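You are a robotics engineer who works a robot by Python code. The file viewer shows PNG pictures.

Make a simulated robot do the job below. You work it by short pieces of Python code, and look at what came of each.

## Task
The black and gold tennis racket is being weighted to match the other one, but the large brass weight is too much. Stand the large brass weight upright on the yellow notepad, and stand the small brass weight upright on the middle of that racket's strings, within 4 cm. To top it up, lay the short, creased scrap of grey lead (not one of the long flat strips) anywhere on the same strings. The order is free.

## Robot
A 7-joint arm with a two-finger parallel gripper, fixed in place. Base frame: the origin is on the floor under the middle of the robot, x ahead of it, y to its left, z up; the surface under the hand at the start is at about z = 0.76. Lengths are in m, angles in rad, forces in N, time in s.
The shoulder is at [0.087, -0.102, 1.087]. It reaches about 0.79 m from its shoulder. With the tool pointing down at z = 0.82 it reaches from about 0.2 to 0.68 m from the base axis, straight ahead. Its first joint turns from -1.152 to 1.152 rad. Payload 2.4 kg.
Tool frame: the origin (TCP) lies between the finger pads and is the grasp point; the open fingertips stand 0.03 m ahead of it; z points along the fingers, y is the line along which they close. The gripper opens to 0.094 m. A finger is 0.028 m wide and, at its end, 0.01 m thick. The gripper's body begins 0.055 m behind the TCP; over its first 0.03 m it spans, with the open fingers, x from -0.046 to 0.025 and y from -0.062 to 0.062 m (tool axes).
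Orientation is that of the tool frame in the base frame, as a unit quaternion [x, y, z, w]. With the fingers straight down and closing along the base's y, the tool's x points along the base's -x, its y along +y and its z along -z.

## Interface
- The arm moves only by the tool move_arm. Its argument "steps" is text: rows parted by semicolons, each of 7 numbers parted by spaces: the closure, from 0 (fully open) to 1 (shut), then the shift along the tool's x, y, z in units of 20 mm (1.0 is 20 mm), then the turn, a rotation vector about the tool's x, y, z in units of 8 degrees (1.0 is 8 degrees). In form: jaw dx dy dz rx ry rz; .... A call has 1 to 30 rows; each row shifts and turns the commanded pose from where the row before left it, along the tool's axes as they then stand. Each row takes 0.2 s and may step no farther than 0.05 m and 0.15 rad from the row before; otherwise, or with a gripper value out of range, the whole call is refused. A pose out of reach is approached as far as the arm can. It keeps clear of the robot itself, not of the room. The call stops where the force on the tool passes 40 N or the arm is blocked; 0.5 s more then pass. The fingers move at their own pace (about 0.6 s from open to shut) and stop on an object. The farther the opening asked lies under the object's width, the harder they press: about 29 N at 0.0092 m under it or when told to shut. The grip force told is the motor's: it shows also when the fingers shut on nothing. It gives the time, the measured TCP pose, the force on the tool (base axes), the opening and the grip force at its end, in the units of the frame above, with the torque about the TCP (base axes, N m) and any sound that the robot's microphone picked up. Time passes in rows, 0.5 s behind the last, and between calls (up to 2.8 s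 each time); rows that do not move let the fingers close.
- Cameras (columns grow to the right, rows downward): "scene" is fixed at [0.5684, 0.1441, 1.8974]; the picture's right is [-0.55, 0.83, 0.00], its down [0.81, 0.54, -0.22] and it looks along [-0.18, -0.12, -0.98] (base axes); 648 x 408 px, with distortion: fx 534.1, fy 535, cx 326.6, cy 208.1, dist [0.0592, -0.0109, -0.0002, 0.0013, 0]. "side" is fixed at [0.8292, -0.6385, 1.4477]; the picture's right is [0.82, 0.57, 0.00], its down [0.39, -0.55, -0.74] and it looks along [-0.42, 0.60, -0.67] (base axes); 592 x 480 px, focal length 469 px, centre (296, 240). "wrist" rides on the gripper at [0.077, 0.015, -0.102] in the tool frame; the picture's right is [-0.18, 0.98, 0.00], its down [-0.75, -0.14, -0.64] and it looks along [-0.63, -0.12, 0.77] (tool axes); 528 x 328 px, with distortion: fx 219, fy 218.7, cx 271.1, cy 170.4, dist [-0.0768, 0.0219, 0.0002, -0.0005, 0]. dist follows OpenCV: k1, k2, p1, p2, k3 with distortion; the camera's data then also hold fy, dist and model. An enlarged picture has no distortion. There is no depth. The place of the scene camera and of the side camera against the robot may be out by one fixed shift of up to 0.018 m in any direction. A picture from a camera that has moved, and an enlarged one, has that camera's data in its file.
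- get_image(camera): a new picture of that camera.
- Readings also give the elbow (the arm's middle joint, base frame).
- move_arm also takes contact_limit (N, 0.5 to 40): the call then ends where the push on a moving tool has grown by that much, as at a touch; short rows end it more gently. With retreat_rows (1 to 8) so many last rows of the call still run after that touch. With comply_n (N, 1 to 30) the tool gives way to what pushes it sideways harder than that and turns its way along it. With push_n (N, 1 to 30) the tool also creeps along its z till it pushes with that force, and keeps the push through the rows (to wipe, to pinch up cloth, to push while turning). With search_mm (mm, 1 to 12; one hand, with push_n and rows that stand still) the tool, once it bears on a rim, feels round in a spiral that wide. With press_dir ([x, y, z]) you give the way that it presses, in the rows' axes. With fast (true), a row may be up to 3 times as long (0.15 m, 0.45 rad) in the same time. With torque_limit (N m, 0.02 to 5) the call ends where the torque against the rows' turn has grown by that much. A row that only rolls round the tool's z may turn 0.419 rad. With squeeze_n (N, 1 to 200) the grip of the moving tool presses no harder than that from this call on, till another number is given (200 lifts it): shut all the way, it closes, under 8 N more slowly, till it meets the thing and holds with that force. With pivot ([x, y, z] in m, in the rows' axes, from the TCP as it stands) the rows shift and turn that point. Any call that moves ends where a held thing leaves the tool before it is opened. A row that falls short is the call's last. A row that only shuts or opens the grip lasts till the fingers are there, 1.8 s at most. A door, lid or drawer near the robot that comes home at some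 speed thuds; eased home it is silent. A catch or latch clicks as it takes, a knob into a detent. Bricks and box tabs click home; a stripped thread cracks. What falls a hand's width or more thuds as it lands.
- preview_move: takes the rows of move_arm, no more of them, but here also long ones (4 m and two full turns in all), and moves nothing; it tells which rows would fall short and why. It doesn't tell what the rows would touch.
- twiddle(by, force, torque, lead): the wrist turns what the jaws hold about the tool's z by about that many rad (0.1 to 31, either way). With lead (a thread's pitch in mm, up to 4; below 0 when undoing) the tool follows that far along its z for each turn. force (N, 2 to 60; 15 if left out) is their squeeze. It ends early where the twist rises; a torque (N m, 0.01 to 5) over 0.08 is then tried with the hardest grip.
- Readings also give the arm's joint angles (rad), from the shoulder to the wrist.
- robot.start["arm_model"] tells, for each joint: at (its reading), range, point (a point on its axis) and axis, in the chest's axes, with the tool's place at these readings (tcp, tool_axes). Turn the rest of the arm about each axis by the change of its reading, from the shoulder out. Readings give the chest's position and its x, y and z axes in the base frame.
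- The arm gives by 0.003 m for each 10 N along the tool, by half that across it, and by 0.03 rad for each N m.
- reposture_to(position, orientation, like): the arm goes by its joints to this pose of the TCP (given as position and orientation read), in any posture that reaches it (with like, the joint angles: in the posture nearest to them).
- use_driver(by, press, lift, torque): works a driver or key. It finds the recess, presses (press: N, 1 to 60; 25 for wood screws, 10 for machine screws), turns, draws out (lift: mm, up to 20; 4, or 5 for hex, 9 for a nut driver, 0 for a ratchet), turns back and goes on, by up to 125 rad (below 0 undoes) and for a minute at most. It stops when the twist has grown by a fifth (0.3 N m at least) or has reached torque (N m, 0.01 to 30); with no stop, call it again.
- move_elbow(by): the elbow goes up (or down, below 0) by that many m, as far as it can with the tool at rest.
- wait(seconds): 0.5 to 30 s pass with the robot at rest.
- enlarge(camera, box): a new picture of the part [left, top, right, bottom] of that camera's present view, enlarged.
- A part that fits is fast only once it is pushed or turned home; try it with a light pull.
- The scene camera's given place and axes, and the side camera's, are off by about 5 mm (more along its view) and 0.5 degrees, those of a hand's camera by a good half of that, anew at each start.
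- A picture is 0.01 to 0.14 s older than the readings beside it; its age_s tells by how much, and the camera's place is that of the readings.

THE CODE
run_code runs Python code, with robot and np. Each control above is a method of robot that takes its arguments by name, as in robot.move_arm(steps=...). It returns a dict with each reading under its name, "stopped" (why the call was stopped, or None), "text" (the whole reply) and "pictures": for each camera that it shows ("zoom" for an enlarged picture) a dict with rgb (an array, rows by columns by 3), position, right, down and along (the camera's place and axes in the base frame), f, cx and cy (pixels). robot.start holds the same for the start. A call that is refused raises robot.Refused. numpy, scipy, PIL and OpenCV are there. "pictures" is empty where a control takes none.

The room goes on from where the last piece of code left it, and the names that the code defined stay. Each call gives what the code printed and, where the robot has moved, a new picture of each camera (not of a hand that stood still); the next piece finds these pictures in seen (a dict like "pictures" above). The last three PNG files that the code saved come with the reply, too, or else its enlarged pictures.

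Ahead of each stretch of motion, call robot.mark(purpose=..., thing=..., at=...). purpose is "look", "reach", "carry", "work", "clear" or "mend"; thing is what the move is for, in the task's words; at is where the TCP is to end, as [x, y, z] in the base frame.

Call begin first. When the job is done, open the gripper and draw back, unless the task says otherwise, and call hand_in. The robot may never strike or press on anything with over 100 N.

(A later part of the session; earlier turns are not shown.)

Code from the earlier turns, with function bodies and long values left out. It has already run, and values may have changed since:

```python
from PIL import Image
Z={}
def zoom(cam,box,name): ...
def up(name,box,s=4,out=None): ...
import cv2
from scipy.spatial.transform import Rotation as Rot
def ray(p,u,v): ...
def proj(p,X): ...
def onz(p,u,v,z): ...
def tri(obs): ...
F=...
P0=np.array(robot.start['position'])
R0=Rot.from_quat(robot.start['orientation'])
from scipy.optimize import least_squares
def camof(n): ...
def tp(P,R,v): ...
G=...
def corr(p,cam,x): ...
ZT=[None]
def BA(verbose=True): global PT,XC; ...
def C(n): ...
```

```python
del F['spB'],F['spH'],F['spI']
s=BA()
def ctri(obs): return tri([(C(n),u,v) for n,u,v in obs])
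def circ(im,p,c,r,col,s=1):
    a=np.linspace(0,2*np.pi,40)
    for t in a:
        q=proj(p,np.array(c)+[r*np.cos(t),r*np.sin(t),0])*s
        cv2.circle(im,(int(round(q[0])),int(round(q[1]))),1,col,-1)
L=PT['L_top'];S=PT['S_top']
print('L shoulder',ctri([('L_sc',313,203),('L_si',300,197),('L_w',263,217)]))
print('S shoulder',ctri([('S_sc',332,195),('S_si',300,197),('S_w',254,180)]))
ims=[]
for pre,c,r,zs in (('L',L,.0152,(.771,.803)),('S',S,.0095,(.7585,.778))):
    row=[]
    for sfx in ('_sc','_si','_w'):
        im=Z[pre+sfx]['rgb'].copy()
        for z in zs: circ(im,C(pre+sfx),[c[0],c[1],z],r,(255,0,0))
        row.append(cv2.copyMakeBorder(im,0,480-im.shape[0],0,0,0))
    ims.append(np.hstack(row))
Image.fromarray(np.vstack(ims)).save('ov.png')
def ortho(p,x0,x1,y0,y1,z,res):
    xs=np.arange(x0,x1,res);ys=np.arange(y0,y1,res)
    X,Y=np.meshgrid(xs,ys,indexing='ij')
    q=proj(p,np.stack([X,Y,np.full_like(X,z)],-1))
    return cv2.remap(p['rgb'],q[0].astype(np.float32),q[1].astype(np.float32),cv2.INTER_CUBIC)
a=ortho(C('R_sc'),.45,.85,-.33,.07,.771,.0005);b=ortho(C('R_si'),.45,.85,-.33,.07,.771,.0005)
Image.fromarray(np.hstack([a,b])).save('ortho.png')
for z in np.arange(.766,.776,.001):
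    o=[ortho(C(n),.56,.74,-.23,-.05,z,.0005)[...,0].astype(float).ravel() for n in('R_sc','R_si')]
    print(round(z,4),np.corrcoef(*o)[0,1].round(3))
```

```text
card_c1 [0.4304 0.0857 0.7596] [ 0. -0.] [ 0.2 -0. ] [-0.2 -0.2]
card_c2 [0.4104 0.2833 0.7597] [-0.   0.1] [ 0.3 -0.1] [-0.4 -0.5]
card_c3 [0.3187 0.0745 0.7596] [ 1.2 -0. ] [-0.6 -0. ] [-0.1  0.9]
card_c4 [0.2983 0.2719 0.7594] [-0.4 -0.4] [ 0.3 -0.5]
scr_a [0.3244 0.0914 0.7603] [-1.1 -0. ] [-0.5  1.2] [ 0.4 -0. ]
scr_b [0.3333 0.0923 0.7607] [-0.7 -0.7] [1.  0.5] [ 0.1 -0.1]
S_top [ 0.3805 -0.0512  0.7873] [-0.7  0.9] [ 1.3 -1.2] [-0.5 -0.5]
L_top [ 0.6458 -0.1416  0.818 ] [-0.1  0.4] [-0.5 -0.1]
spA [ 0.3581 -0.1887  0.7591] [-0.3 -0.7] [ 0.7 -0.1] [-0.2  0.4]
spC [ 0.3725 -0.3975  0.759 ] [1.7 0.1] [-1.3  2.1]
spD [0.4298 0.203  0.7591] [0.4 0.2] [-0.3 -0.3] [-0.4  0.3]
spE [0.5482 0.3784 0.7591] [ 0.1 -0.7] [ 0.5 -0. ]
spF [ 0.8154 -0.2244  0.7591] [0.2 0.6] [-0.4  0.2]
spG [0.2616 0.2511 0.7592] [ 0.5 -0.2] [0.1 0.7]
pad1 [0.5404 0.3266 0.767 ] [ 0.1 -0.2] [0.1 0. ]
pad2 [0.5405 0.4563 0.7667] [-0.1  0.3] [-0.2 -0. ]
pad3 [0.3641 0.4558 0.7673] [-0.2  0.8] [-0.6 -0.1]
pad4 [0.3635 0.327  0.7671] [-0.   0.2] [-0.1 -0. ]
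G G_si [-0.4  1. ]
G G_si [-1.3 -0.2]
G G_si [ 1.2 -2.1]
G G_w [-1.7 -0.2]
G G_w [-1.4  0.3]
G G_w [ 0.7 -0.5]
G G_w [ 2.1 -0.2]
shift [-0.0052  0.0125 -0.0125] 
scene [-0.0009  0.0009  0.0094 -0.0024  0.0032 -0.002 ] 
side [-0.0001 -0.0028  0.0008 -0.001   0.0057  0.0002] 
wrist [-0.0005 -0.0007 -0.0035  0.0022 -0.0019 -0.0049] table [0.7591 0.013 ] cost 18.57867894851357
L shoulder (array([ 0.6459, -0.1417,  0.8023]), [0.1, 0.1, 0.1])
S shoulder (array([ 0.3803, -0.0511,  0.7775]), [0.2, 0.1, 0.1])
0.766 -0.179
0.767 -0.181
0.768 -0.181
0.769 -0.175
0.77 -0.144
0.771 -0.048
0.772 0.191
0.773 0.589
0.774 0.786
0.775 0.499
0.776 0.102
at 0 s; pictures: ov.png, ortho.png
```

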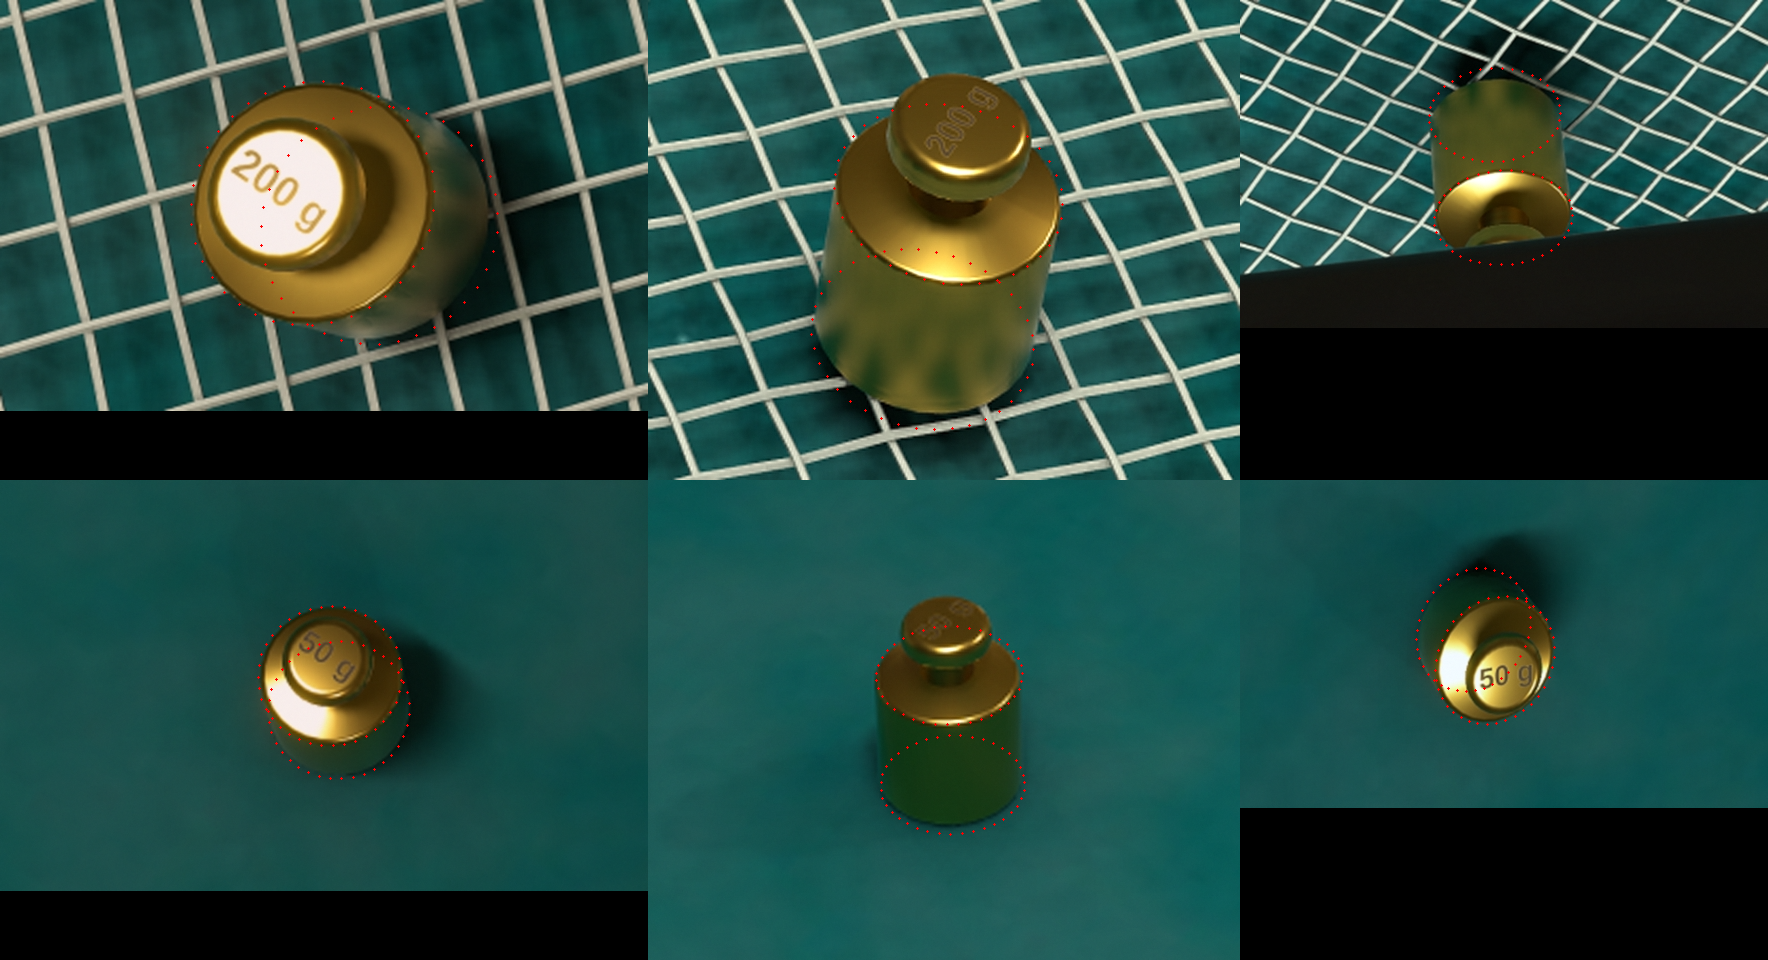

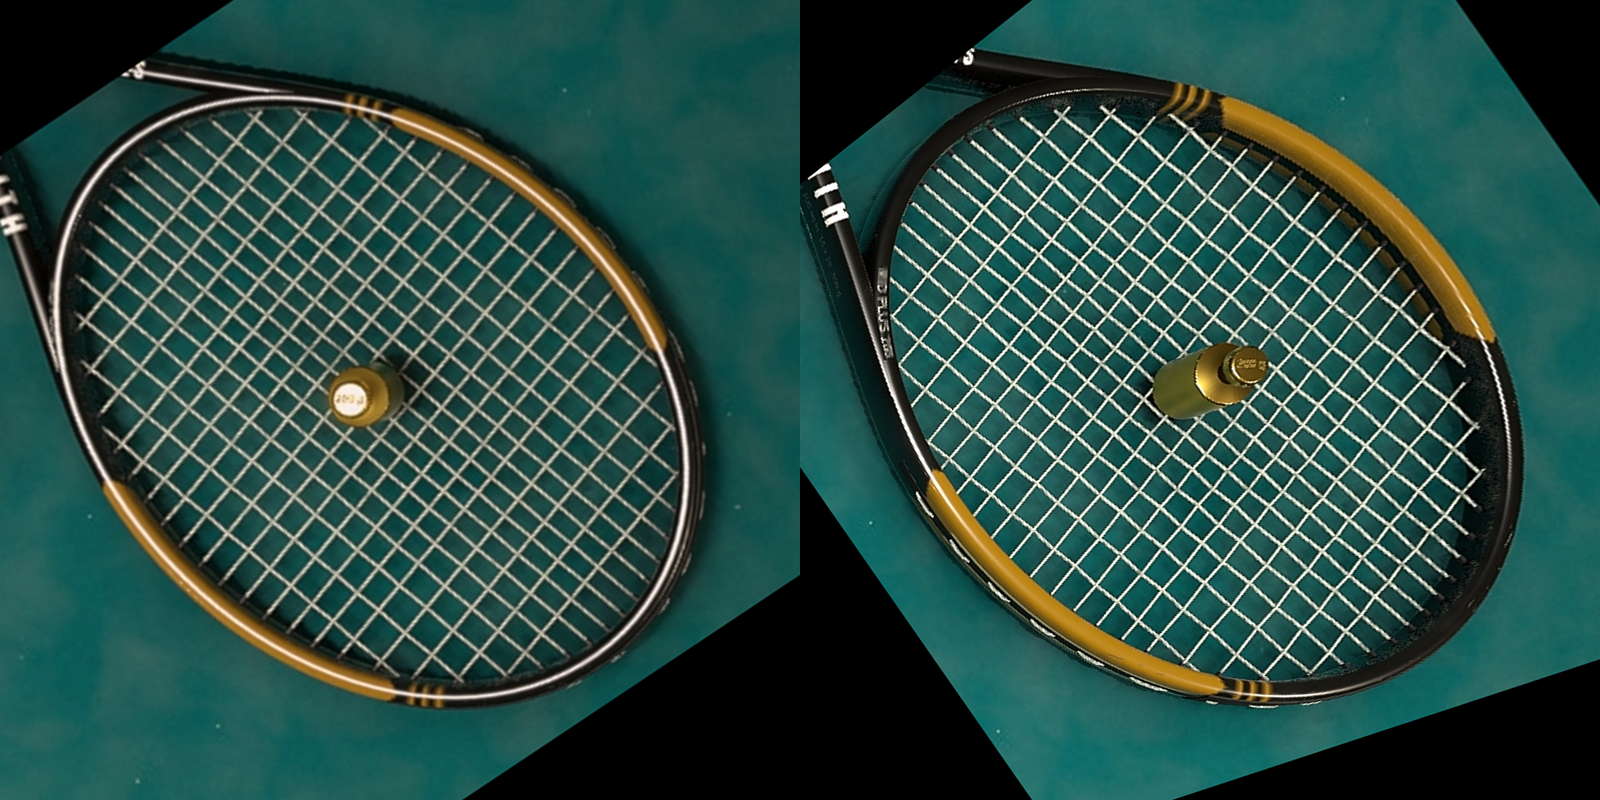

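```python
from scipy.spatial.transform import Slerp
from scipy.interpolate import BSpline
RD=Rot.from_quat([0,1,0,0])
def yawR(deg): return Rot.from_euler('z',deg,degrees=True)*RD
def jaw(w): return float(np.clip(1-w/.094,0,1))
ST={'P':np.array(robot.start['position']),'R':Rot.from_quat(robot.start['orientation']),'J':0.}
def rows(poses,P=None,R=None):
    P=ST['P'] if P is None else P; R=ST['R'] if R is None else R
    out=[]
    for p,r,j in poses:
        d=R.inv().apply(p-P)/.02; w=np.degrees((R.inv()*r).as_rotvec())/8
        out.append(' '.join('%.4f'%v for v in [j,*d,*w])); P,R=p,r
    return '; '.join(out)
def path(ctrl,R1=None,J1=None,step=.042,rot=(0,.9),jw=(0.1,.7),nmin=3,P=None,R=None):
    """smooth B-spline through control polygon, eased in time"""
    P=ST['P'] if P is None else P; R=ST['R'] if R is None else R
    R1=R if R1 is None else R1; J0=ST['J']; J1=J0 if J1 is None else J1
    c=np.array([P]+[np.array(x,float) for x in ctrl]); k=min(2,len(c)-1)
    t=np.r_[[0]*k,np.linspace(0,1,len(c)-k+1),[1]*k]
    u=np.linspace(0,1,600); X=BSpline(t,c,k)(u)
    s=np.r_[0,np.cumsum(np.linalg.norm(np.diff(X,axis=0),axis=1))]; Ltot=s[-1]
    sl=Slerp([0,1],Rot.concatenate([R,R1]))
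    for n in range(nmin,31):
        tt=(np.arange(n)+.5)/n; a=.28
        v=np.sin(np.pi/2*np.clip(np.minimum(tt,1-tt)/a,0,1)); f=np.cumsum(v)/v.sum()
        ps=np.stack([np.interp(f*Ltot,s,X[:,i]) for i in range(3)],1)
        fr=np.clip((f-rot[0])/(rot[1]-rot[0]),0,1); fj=np.clip((f-jw[0])/(jw[1]-jw[0]),0,1)
        if np.diff(np.r_[0,f]).max()*Ltot<=step and np.diff(np.r_[0,fr]).max()*(R.inv()*R1).magnitude()<=.14: break
    return [(ps[i],sl(fr[i]),J0+(J1-J0)*fj[i]) for i in range(n)]
def show(r):
    R=Rot.from_quat(r['orientation'])
    print('t',r['clock'],'pos',np.array(r['position']),'rpy',np.round((R*RD.inv()).as_euler('xyz',degrees=True),2),'F',r['wrist_force'],'T',r['wrist_torque'],'w',r['width'],'g',r['gripper_force'],'stopped',r['stopped'],'q',r['joint angles'])
def go(poses,**kw):
    global last
    r=robot.move_arm(steps=rows(poses),**kw); last=r
    if r['stopped']:
        ST['P']=np.array(r['position']);ST['R']=Rot.from_quat(r['orientation'])
    else:
        ST['P'],ST['R']=poses[-1][0],poses[-1][1]
    ST['J']=poses[-1][2]
    show(r); print('  aim',poses[-1][0],'rows',len(poses))
    if 'sound' in r['text']: print(r['text'])
    return r
Lp=np.array([.6458,-.1416,.811])
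p1=path([[.60,-.14,.99],Lp+[0,0,.11],Lp+[0,0,.055]],yawR(0),jaw(.058))
p2=path([Lp],P=p1[-1][0],R=p1[-1][1],step=.02)
print(len(p1),robot.preview_move(steps=rows(p1+p2))['text'])
big=[(Lp,yawR(0),0),(Lp+[0,0,.08],yawR(0),0),(np.array([.45,.39,.88]),yawR(55),0),(np.array([.45,.39,.80]),yawR(55),0),(np.array([.33,.11,.86]),yawR(96),0),(np.array([.327,.115,.79]),yawR(96),0),(np.array([.58,-.14,.86]),yawR(45),0),(np.array([.58,-.14,.80]),yawR(45),0),(np.array([.38,-.05,.79]),yawR(20),0),(np.array([.646,-.14,.80]),yawR(0),0)]
print(robot.preview_move(steps=rows(big))['text'])
```

```text
12 every row is in reach
every row is in reach
at 0 s; pictures: scene, wrist, side
```

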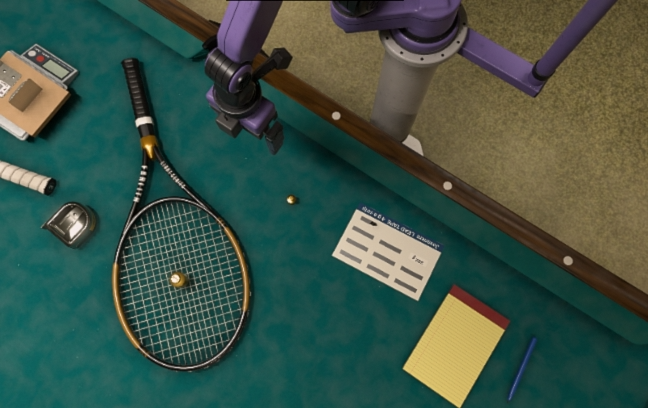

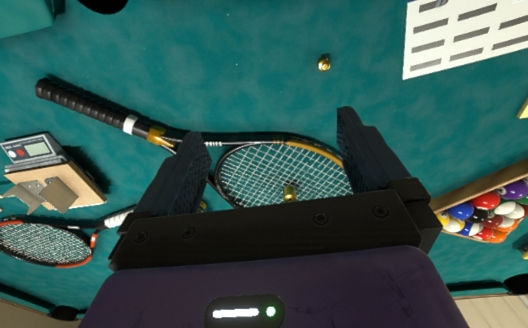

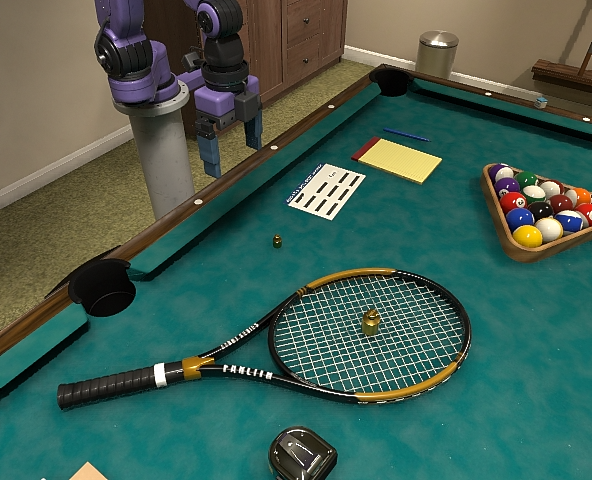

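```python
robot.mark(purpose='reach',thing='large brass weight',at=Lp.tolist())
r=go(p1)
def zat(cam,X,half,name):
    p=robot.get_image(camera=cam)['pictures'][cam]
    u,v=proj(corr(p,cam,XC),X); H,W=p['rgb'].shape[:2]; hh=half*H/W
    box=[int(max(0,u-half)),int(max(0,v-hh)),int(min(W,u+half)),int(min(H,v+hh))]
    q=robot.enlarge(camera=cam,box=box)['pictures']['zoom']; Z[name]=q
    Image.fromarray(q['rgb']).save(name+'.png'); return q
def overlay(name,circles=(),tips=True,s=2,pts=()):
    im=np.array(Image.fromarray(Z[name]['rgb']).resize((Z[name]['rgb'].shape[1]*s,Z[name]['rgb'].shape[0]*s),Image.BICUBIC)); p=C(name)
    for c,rr in circles: circ(im,p,c,rr,(255,0,0),s)
    pts=list(pts)
    if tips:
        P=np.array(last['position']);R=Rot.from_quat(last['orientation'])
        pts+=[tp(P,R,[sx*.013,sy*last['width']/2,.0297]) for sx in(-1,1) for sy in (-1,1)]
    for X in pts:
        q=proj(p,X)*s; cv2.circle(im,(int(round(q[0])),int(round(q[1]))),2,(255,0,255),-1)
    Image.fromarray(im).save(name+'.png')
Lc=[([.6458,-.1416,.7748],.015),([.6458,-.1416,.8023],.015)]
zat('wrist',[.6458,-.1416,.815],110,'a1_w');overlay('a1_w',Lc)
zat('side',[.6458,-.1416,.825],50,'a1_si');overlay('a1_si',Lc)
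```

```text
t 2.8 pos [ 0.6441 -0.1414  0.8656] rpy [0.23 0.11 0.  ] F [-0.5, -0.4, -0.1] T [-0.01, 0.01, -0.01] w 0.0581 g 0.0 stopped None q [0.461, -0.305, 1.276, 0.834, 0.003, 1.03, -0.159]
  aim [ 0.6458 -0.1416  0.866 ] rows 12
at 3 s; pictures: scene, wrist, side, a1_w.png, a1_si.png
```

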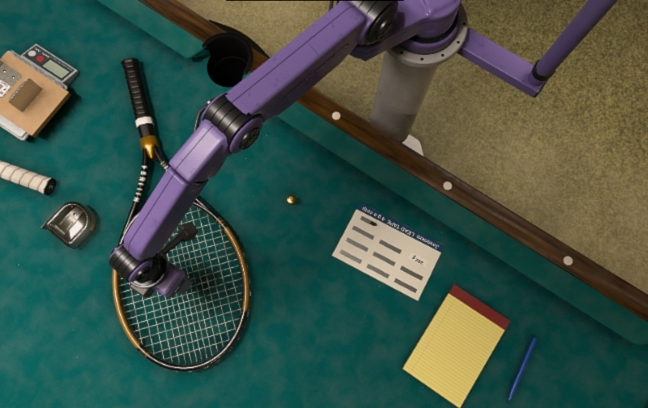

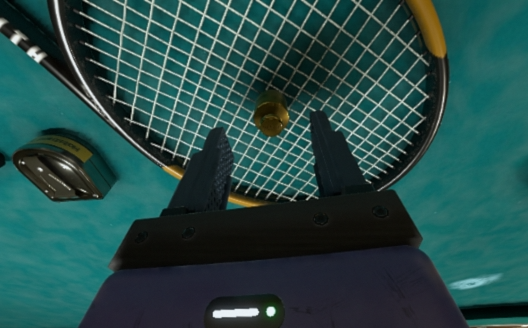

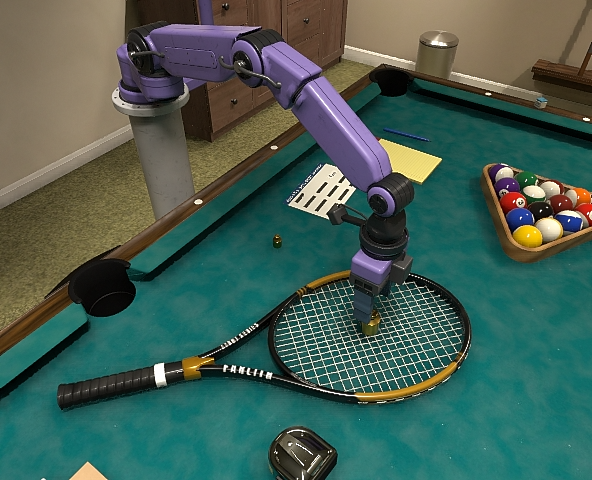

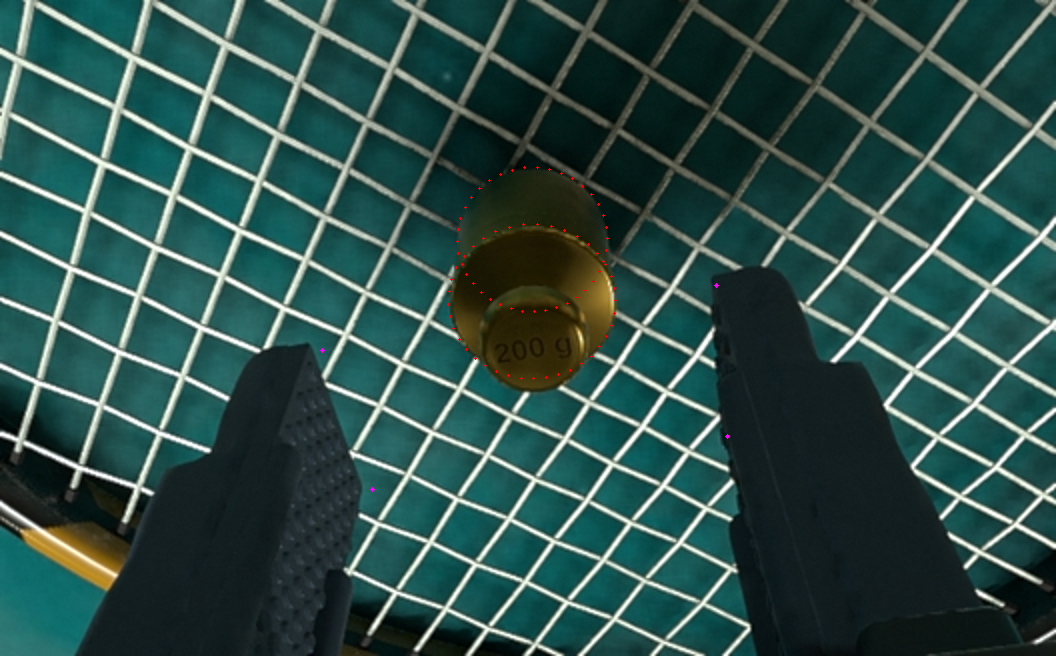

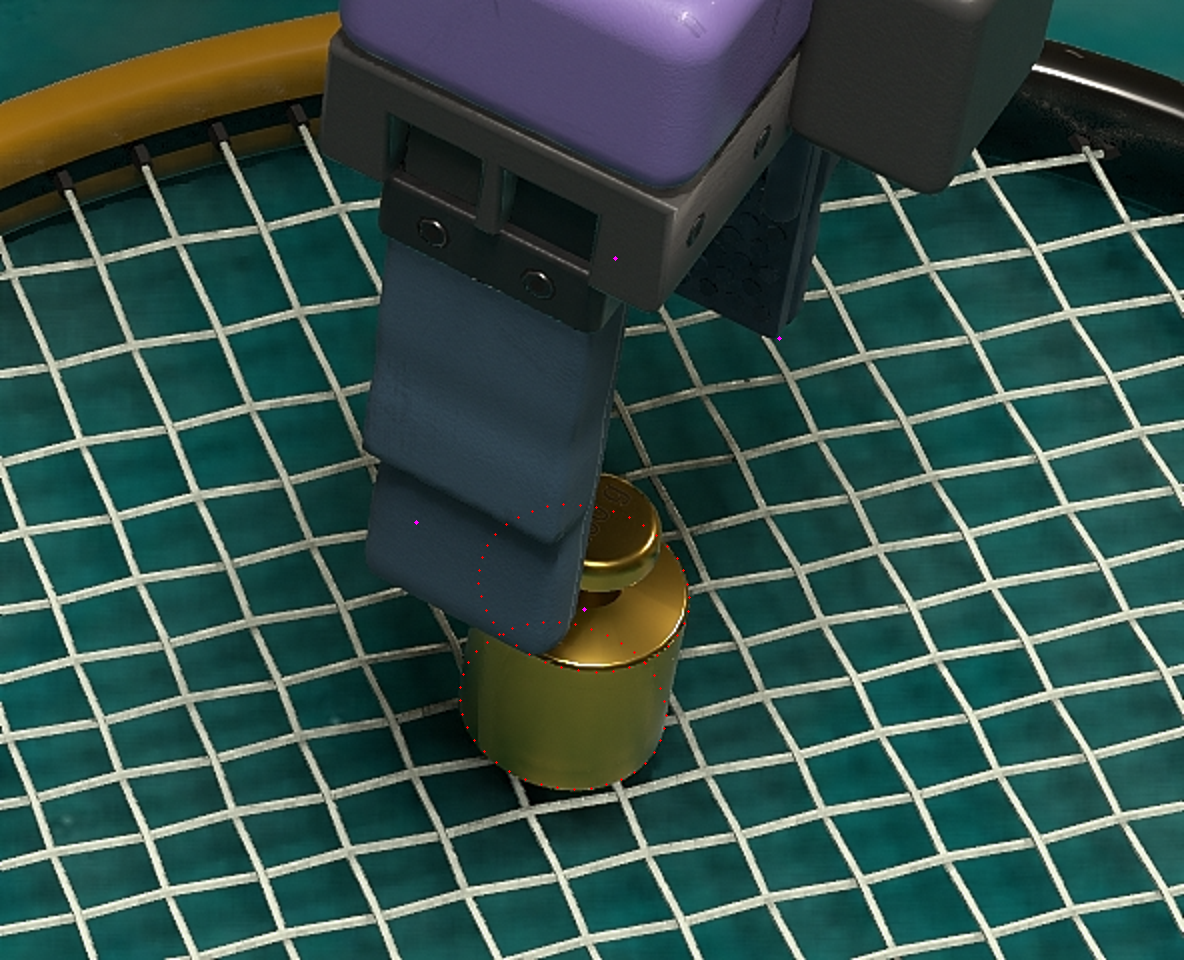

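```python
p=path([Lp+[.001,0.0003,0]],step=.02)
p.append((p[-1][0],p[-1][1],1.0))
r=go(p,squeeze_n=20)
zat('wrist',[.6458,-.1416,.795],90,'a2_w');overlay('a2_w',Lc)
zat('side',[.6458,-.1416,.795],40,'a2_si');overlay('a2_si',Lc)
```

```text
t 5.5 pos [ 0.6452 -0.1401  0.8105] rpy [0.11 0.   0.  ] F [-0.3, 0.1, 1.0] T [-0.03, -0.01, -0.04] w 0.0295 g 18.7 stopped None q [0.428, -0.267, 1.422, 0.738, 0.003, 0.981, -0.164]
  aim [ 0.6468 -0.1413  0.811 ] rows 5
at 6 s; pictures: scene, wrist, side, a2_w.png, a2_si.png
```

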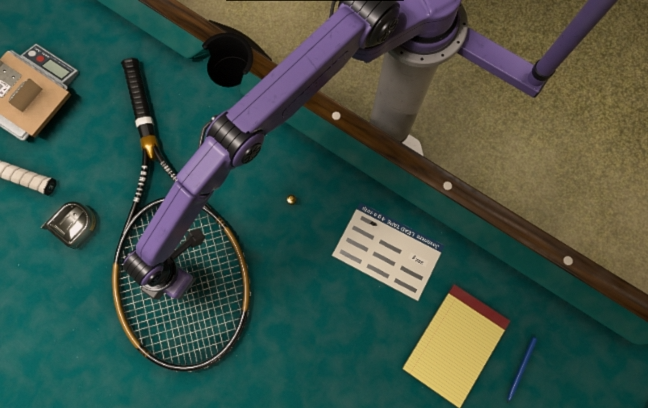

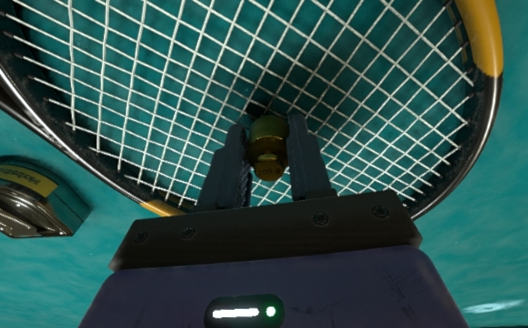

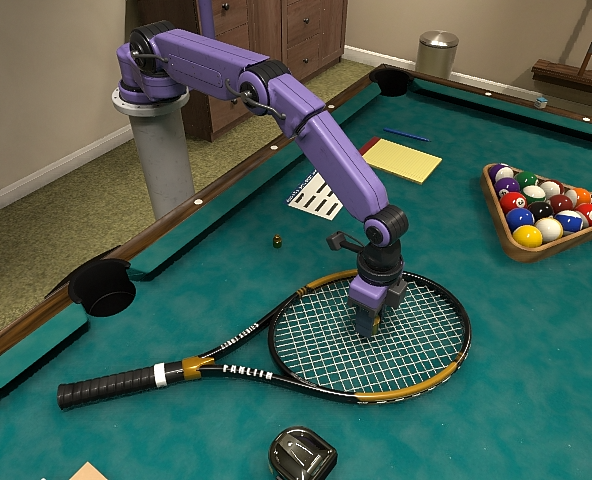

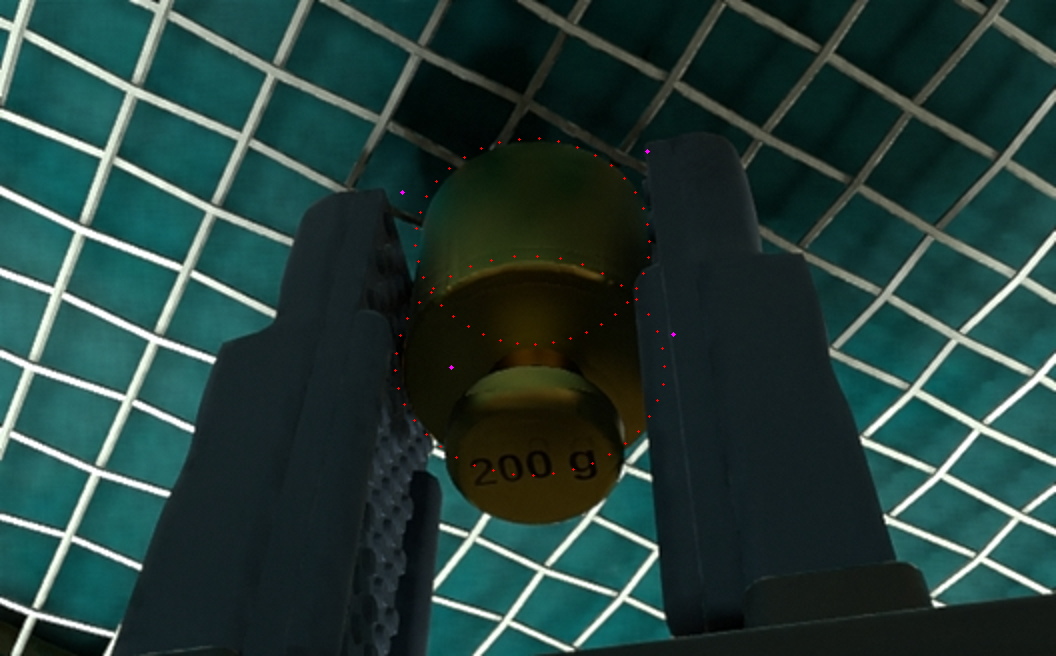

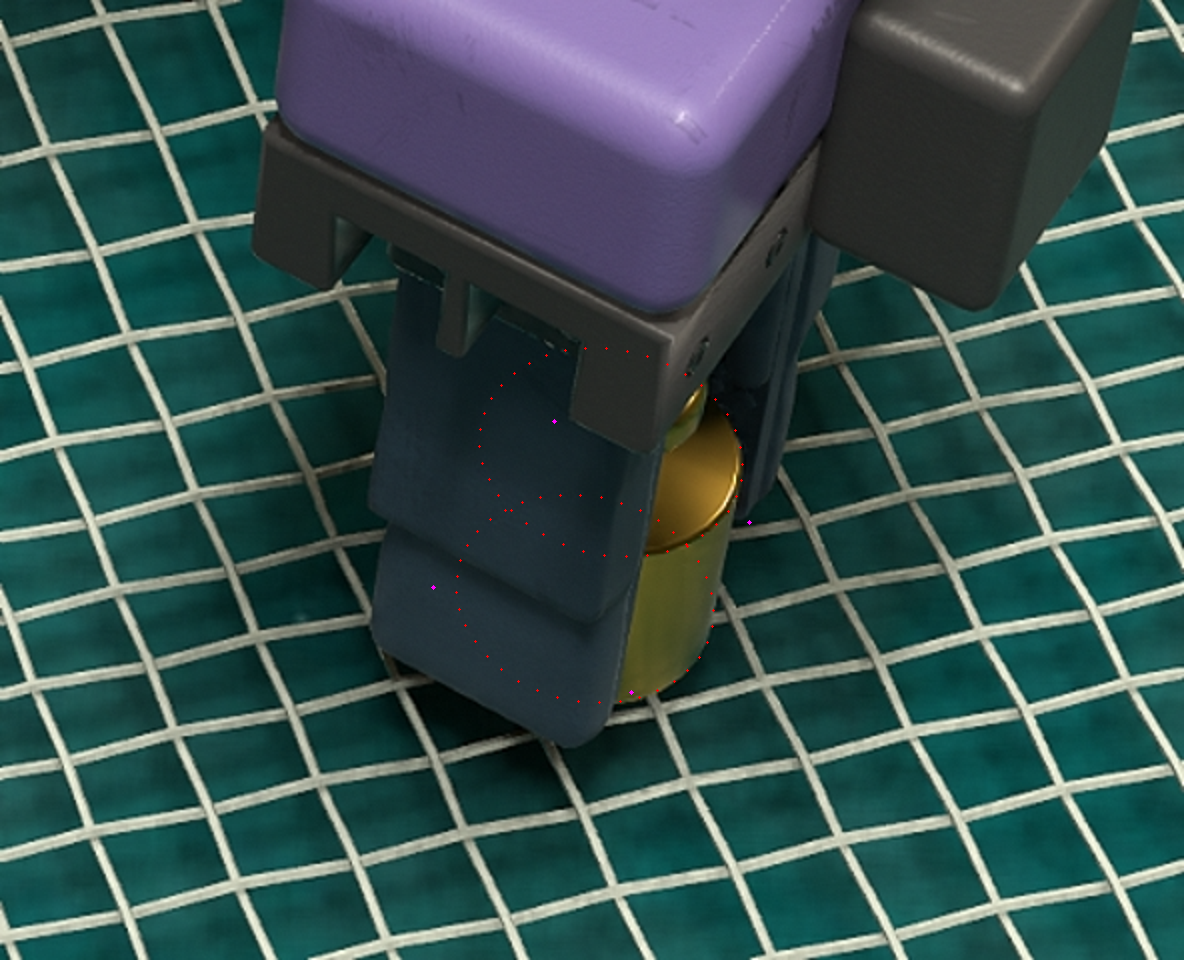

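```python
Np=np.array([.45,.39,.8027])
robot.mark(purpose='carry',thing='large brass weight',at=Np.tolist())
p=path([ST['P']+[0,0,.045],ST['P']+[-.01,.02,.085],Np+[.008,-.02,.095],Np+[0,0,.05],Np+[0,0,.009]],yawR(60),rot=(.1,.88))
print(robot.preview_move(steps=rows(p))['text'])
r=go(p)
if not r['stopped'] and r['width']>.027:
    p=[(ST['P']+[0,0,-.002*i],ST['R'],1.) for i in range(1,7)]
    r=go(p,contact_limit=2.5); print(r['text'])
P=np.array(r['position'])
zat('wrist',P+[0,0,-.02],90,'a3_w')
zat('side',P+[0,0,-.02],30,'a3_si')
```

```text
every row is in reach
t 10.1 pos [0.4514 0.3892 0.81  ] rpy [ 0.11  0.2  59.75] F [0.6, 0.4, -0.9] T [-0.01, 0.03, -0.01] w 0.0295 g 18.6 stopped None q [-0.047, -0.834, 1.286, 1.058, 0.0, 0.803, -0.162]
  aim [0.45   0.39   0.8117] rows 21
t 11.7 pos [0.4517 0.3912 0.8044] rpy [-0.04  0.16 59.75] F [0.4, -0.9, -1.0] T [0.02, -0.04, 0.0] w 0.0295 g 18.6 stopped stopped in row 5: the force on the tool changed by as much as was asked; the commanded pose now lies on the row's line, as far along as the tool got q [-0.051, -0.829, 1.297, 1.052, 0.0, 0.794, -0.162]
  aim [0.45   0.39   0.7997] rows 6
clock: 11.7
position: [0.4517, 0.3912, 0.8044]
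orientation: [-0.498, 0.867, -0.001, -0.001]
wrist_force: [0.4, -0.9, -1.0]
wrist_torque: [0.02, -0.04, 0.0]
width: 0.0295
gripper_force: 18.6
joint angles: [-0.051, -0.829, 1.297, 1.052, 0.0, 0.794, -0.162]
elbow: [0.3178, 0.231, 1.1728]
joints allow a turn about the tool's z of: [3.142, -2.793]
chest position: [0.0001, 0.0008, 1.1211]
chest axes: [[1.0, 0.0, 0.0], [0.0, 1.0, 0.0], [0.0, 0.0, 1.0]]
stopped in row 5: the force on the tool changed by as much as was asked; the commanded pose now lies on the row's line, as far along as the tool got
at 12 s; pictures: scene, wrist, side, a3_w.png, a3_si.png
```

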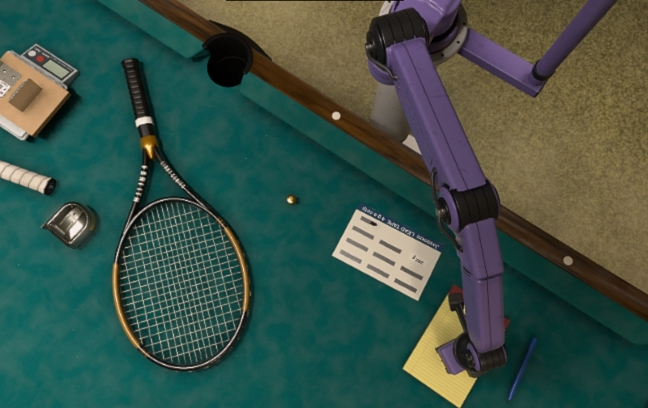

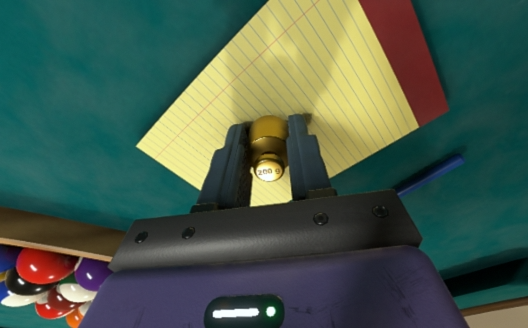

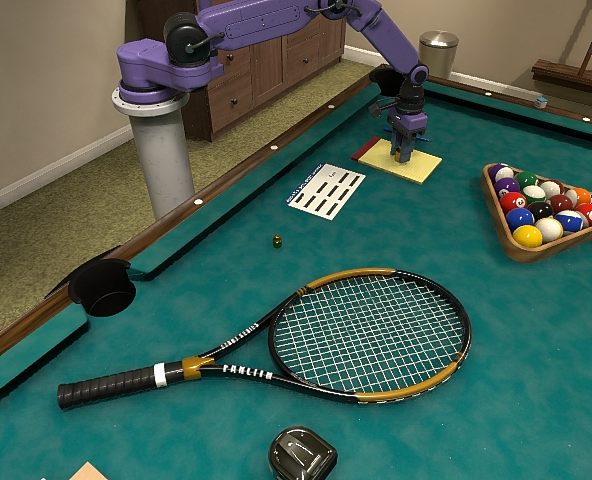

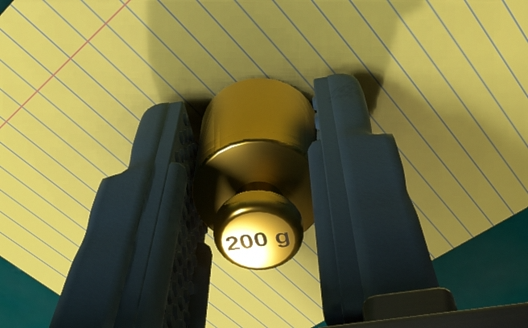

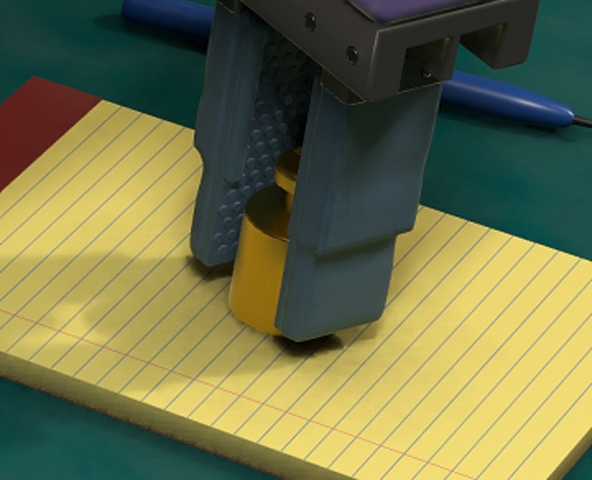

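```python
for n,k in (('b1_w','pad1'),('b3_w','pad3')):
    zat('wrist',PT[k],40,n); overlay(n,tips=False,s=1,pts=[PT[k]])
zat('scene',[.63,-.14,.774],60,'str_sc')
```

```text
at 12 s; pictures: b1_w.png, b3_w.png, str_sc.png
```

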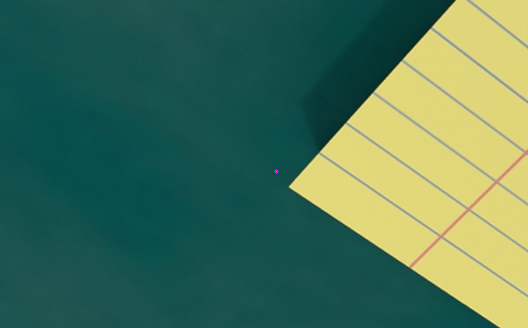

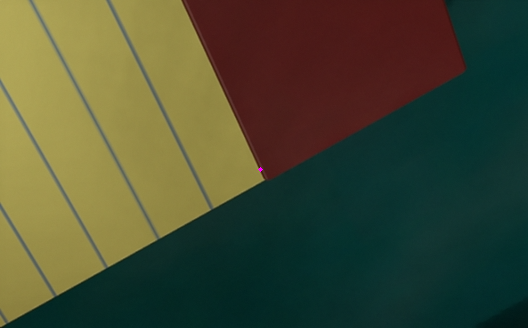

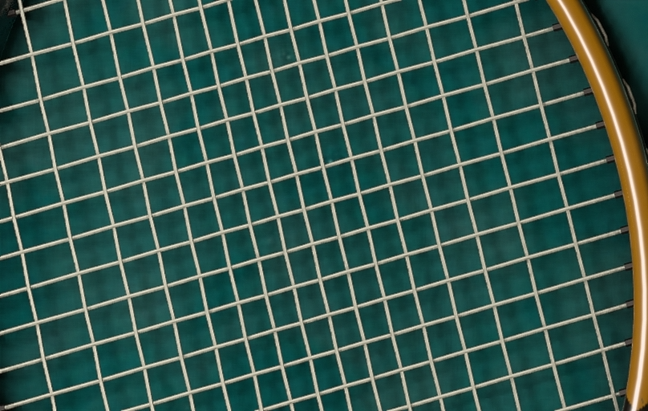

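```python
for z in (.765,.767,.768,.769,.770):
    a=onz(C('b1_w'),289,187,z);b=onz(C('b3_w'),264,181,z);print(z,a,b,np.linalg.norm(a-b))
print(np.linalg.norm(PT['pad1']-PT['pad3']),PT['pad1'],PT['pad3'])
print([robot.get_image(camera='side').get('wrist_force') for i in range(3)])
for nm,o in {'f1':[('sc_sc',316,203),('sc_si',253,262)],'f2':[('sc_sc',272,253),('sc_si',303,286),('sc_w',239,96)],'r1':[('sc_sc',342,213),('sc_si',269,235)],'r2':[('sc_sc',301,261),('sc_si',310,260),('sc_w',288,81)],'v2':[('sc_sc',317,277),('sc_si',319,266)],'t1':[('sc_sc',385,236),('sc_si',292,209)],'t2':[('sc_sc',352,281),('sc_si',329,226)]}.items():
    print(nm,*ctri(o))
for u,v in ((156,121),(125,179),(316,203),(272,253),(342,213),(301,261),(317,277),(400,247),(407,270),(395,287),(352,283)):
    print((u,v),onz(C('sc_sc'),u,v,.762))
```

```text
0.765 [0.5434 0.3288 0.765 ] [0.3638 0.4599 0.765 ] 0.22240583028215916
0.767 [0.5414 0.3288 0.767 ] [0.3642 0.4581 0.767 ] 0.21933477294980505
0.768 [0.5404 0.3288 0.768 ] [0.3645 0.4572 0.768 ] 0.2177992442836279
0.769 [0.5394 0.3288 0.769 ] [0.3647 0.4563 0.769 ] 0.21626371561745084
0.77 [0.5384 0.3288 0.77  ] [0.3649 0.4554 0.77  ] 0.21472818695127371
0.21854042191313508 [0.5404 0.3266 0.767 ] [0.3641 0.4558 0.7673]
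[None, None, None]
f1 [0.3219 0.1153 0.7607] [0.0, 0.0]
f2 [0.3312 0.1143 0.761 ] [0.3, 0.4, 0.1]
r1 [0.3219 0.1191 0.7634] [0.2, 0.2]
r2 [0.3303 0.1182 0.7633] [0.2, 0.3, 0.4]
v2 [0.3301 0.1208 0.7601] [0.0, 0.0]
t1 [0.3216 0.1256 0.7641] [0.3, 0.3]
t2 [0.3289 0.1251 0.7643] [0.0, 0.0]
(156, 121) [0.3246 0.0916 0.762 ]
(125, 179) [0.3336 0.0924 0.762 ]
(316, 203) [0.3222 0.1154 0.762 ]
(272, 253) [0.3311 0.1141 0.762 ]
(342, 213) [0.3214 0.119  0.762 ]
(301, 261) [0.3299 0.1179 0.762 ]
(317, 277) [0.3305 0.1209 0.762 ]
(400, 247) [0.321  0.1279 0.762 ]
(407, 270) [0.3231 0.1303 0.762 ]
(395, 287) [0.3259 0.1302 0.762 ]
(352, 283) [0.3286 0.1252 0.762 ]
at 12 s; pictures: none, as the robot has not moved
```

```python
ST['P']=np.array([.45,.39,.8044]);ST['R']=yawR(60)
robot.mark(purpose='clear',thing='large brass weight',at=[.45,.39,.865])
Cp=np.array([.3263,.117,.7905])
r=go([(ST['P'].copy(),ST['R'],jaw(.052))])
p=path([ST['P']+[0,0,.05],ST['P']+[0,0,.088],Cp+[0.005,0.012,.10],Cp+[0,0,.06],Cp+[0,0,.022]],yawR(96.5),jaw(.021),rot=(.2,.85),jw=(.35,.8))
k=next(i for i,x in enumerate(p) if x[0][2]>.86)
print(k,[x[0] for x in p[:7]])
robot.mark(purpose='reach',thing='short, creased scrap of grey lead',at=Cp.tolist())
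r=go(p)
SC=[[.3244,.0914,.7605],[.3333,.0923,.7605],[.3219,.1153,.7607],[.3312,.1143,.7608],[.3219,.1191,.7634],[.3303,.1182,.7633],[.3216,.1256,.7641],[.3289,.1251,.7643]]
zat('wrist',[.3263,.117,.772],70,'c1_w');overlay('c1_w',pts=SC)
zat('side',[.3263,.117,.775],28,'c1_si');overlay('c1_si',pts=SC)
zat('side',[.45,.39,.79],30,'c2_si')
```

```text
t 12.2 pos [0.4516 0.3911 0.8044] rpy [-0.04  0.16 59.75] F [0.0, 0.2, -0.7] T [0.0, 0.01, -0.02] w 0.0519 g 0.1 stopped None q [-0.051, -0.829, 1.297, 1.052, 0.0, 0.794, -0.162]
  aim [0.45   0.39   0.8044] rows 1
2 [array([0.45  , 0.39  , 0.8133]), array([0.45  , 0.39  , 0.8382]), array([0.4499, 0.3899, 0.8746]), array([0.4343, 0.3555, 0.8877]), array([0.4172, 0.3179, 0.8906]), array([0.4001, 0.2803, 0.8915]), array([0.383 , 0.2426, 0.8912])]
t 15.3 pos [0.3284 0.1172 0.8152] rpy [-0.16  0.01 96.16] F [-0.1, -0.1, -0.2] T [0.0, -0.01, -0.01] w 0.0206 g 0.0 stopped None q [0.602, -1.326, 0.901, 2.168, 0.005, 0.072, -0.962]
  aim [0.3263 0.117  0.8125] rows 13
at 15 s; pictures: scene, wrist, side, c1_w.png, c1_si.png, c2_si.png
```

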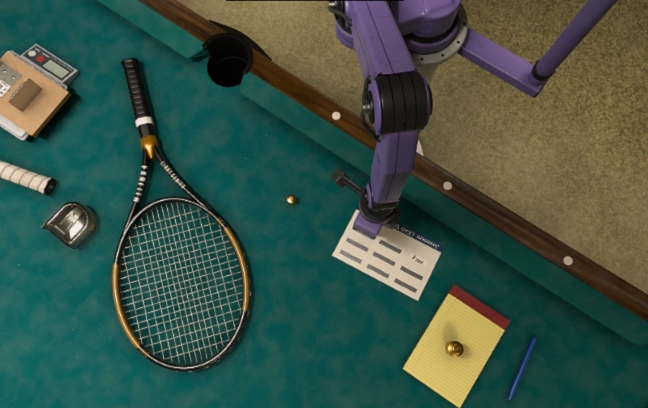

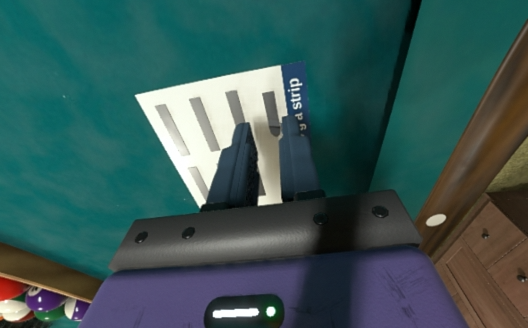

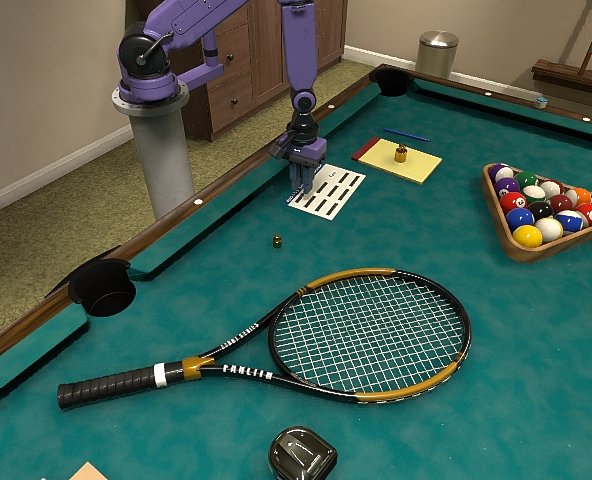

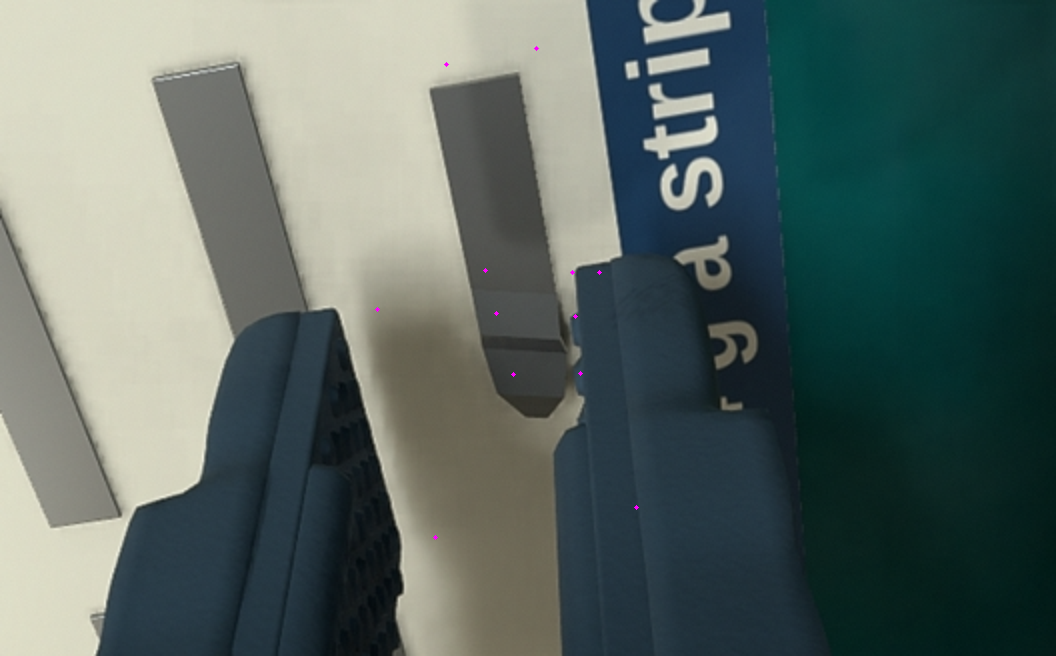

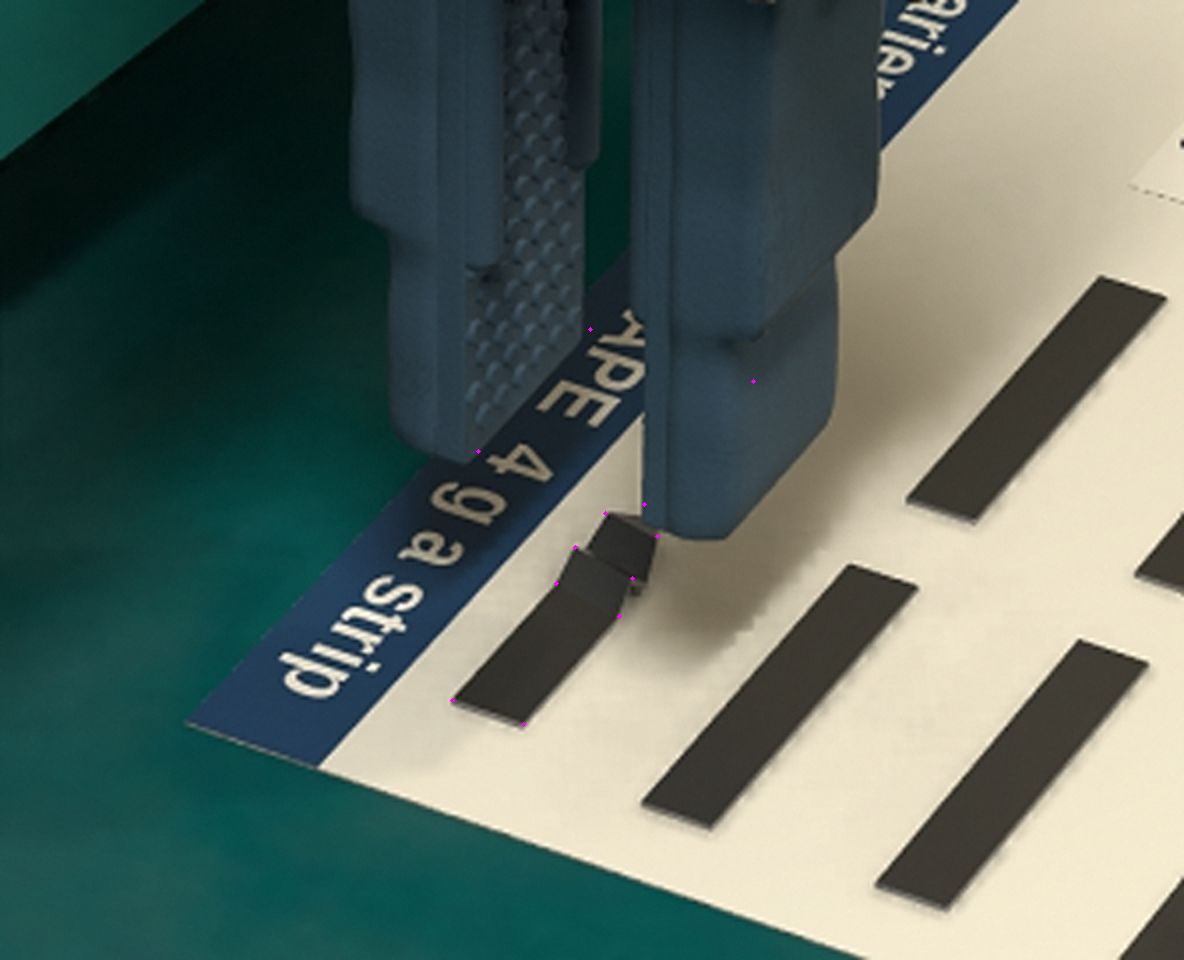

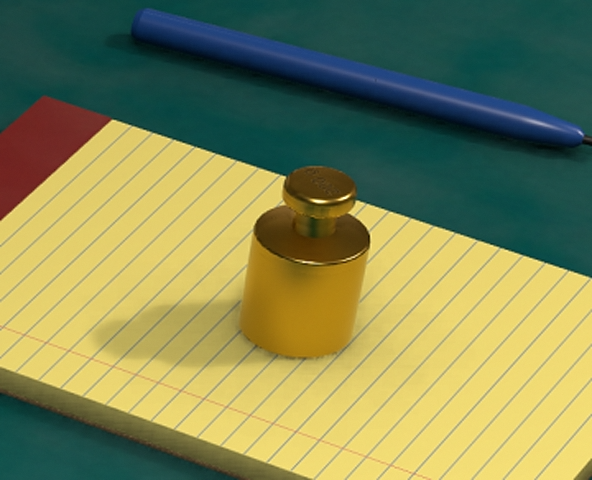

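```python
w0=robot.start['pictures']['wrist']
def camR(p): return Rot.from_matrix(np.array([p['right'],p['down'],p['along']]).T)
Rtc=R0.inv()*camR(w0); ttc=R0.inv().apply(w0['position']-P0)
def tcp_from(p):
    R=camR(p)*Rtc.inv(); return p['position']-R.apply(ttc),R
for n in('a1_w','a2_w','a3_w','c1_w'):
    P,R=tcp_from(Z[n]);print(n,P,(R*RD.inv()).as_euler('xyz',degrees=True))
g=robot.get_image(camera='wrist');print(g.keys(),g['text'])
P,R=tcp_from(Z['c1_w'])
for sx in(1,-1):
    for sy in(-1,1):
        X=tp(P,R,[sx*.013,sy*.0103,.0297]);print(sx,sy,X,proj(C('c1_w'),X)*2,proj(C('c1_si'),X)*2)
for nm,o in {'a':[('c1_w',519/2,73/2),('c1_si',453/2,701/2),('sc_sc',156,121)],'b':[('c1_w',430/2,90/2),('c1_si',523/2,723/2),('sc_sc',125,179)]}.items():
    print(nm,*ctri(o),onz(C('c1_w'),*o[0][1:],.7608))
for u,v,z in ((475,290,.7608),(556,294,.7608),(481,336,.7634),(561,338,.7634),(497,395,.7642),(563,397,.7642),(537,417,.7605)):
    X=onz(C('c1_w'),u/2,v/2,z);print(X,R.inv().apply(X-P))
```

```text
a1_w [ 0.643  -0.1424  0.8649] [ 0.0839 -0.0189  0.2333]
a2_w [ 0.6439 -0.1411  0.8114] [ 0.1369 -0.0371  0.2666]
a3_w [0.4517 0.3881 0.8047] [-0.0701  0.1485 59.8821]
c1_w [0.3312 0.1163 0.8159] [-0.1961 -0.1373 96.3945]
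dict_keys(['stopped', 'text', 'taken', 'pictures']) taken
1 -1 [0.343  0.1047 0.7862] [344.2341 307.5305] [662.0803 511.5563]
1 1 [0.3225 0.1024 0.7862] [566.7199 269.3621] [495.9052 458.0254]
-1 -1 [0.3401 0.1305 0.7863] [406.8293 536.6778] [770.8663 387.3651]
-1 1 [0.3197 0.1282 0.7862] [607.8046 505.905 ] [606.5142 335.4612]
a [0.3251 0.092  0.7612] [1.7, 1.2, 0.8] [0.3262 0.0936 0.7608]
b [0.334  0.0928 0.7617] [1.7, 1.2, 0.7] [0.3351 0.0946 0.7608]
[0.3325 0.1165 0.7608] [ 0.0001 -0.001   0.0551]
[0.3238 0.1176 0.7608] [-0.002   0.0075  0.0551]
[0.3321 0.1207 0.7634] [-0.0041 -0.0012  0.0526]
[0.3235 0.1216 0.7634] [-0.0059  0.0073  0.0525]
[0.3309 0.1276 0.7642] [-0.0111 -0.0007  0.0518]
[0.3236 0.1284 0.7642] [-0.0127  0.0064  0.0517]
[0.3267 0.133  0.7605] [-0.0169  0.0028  0.0555]
at 15 s; pictures: none, as the robot has not moved
```

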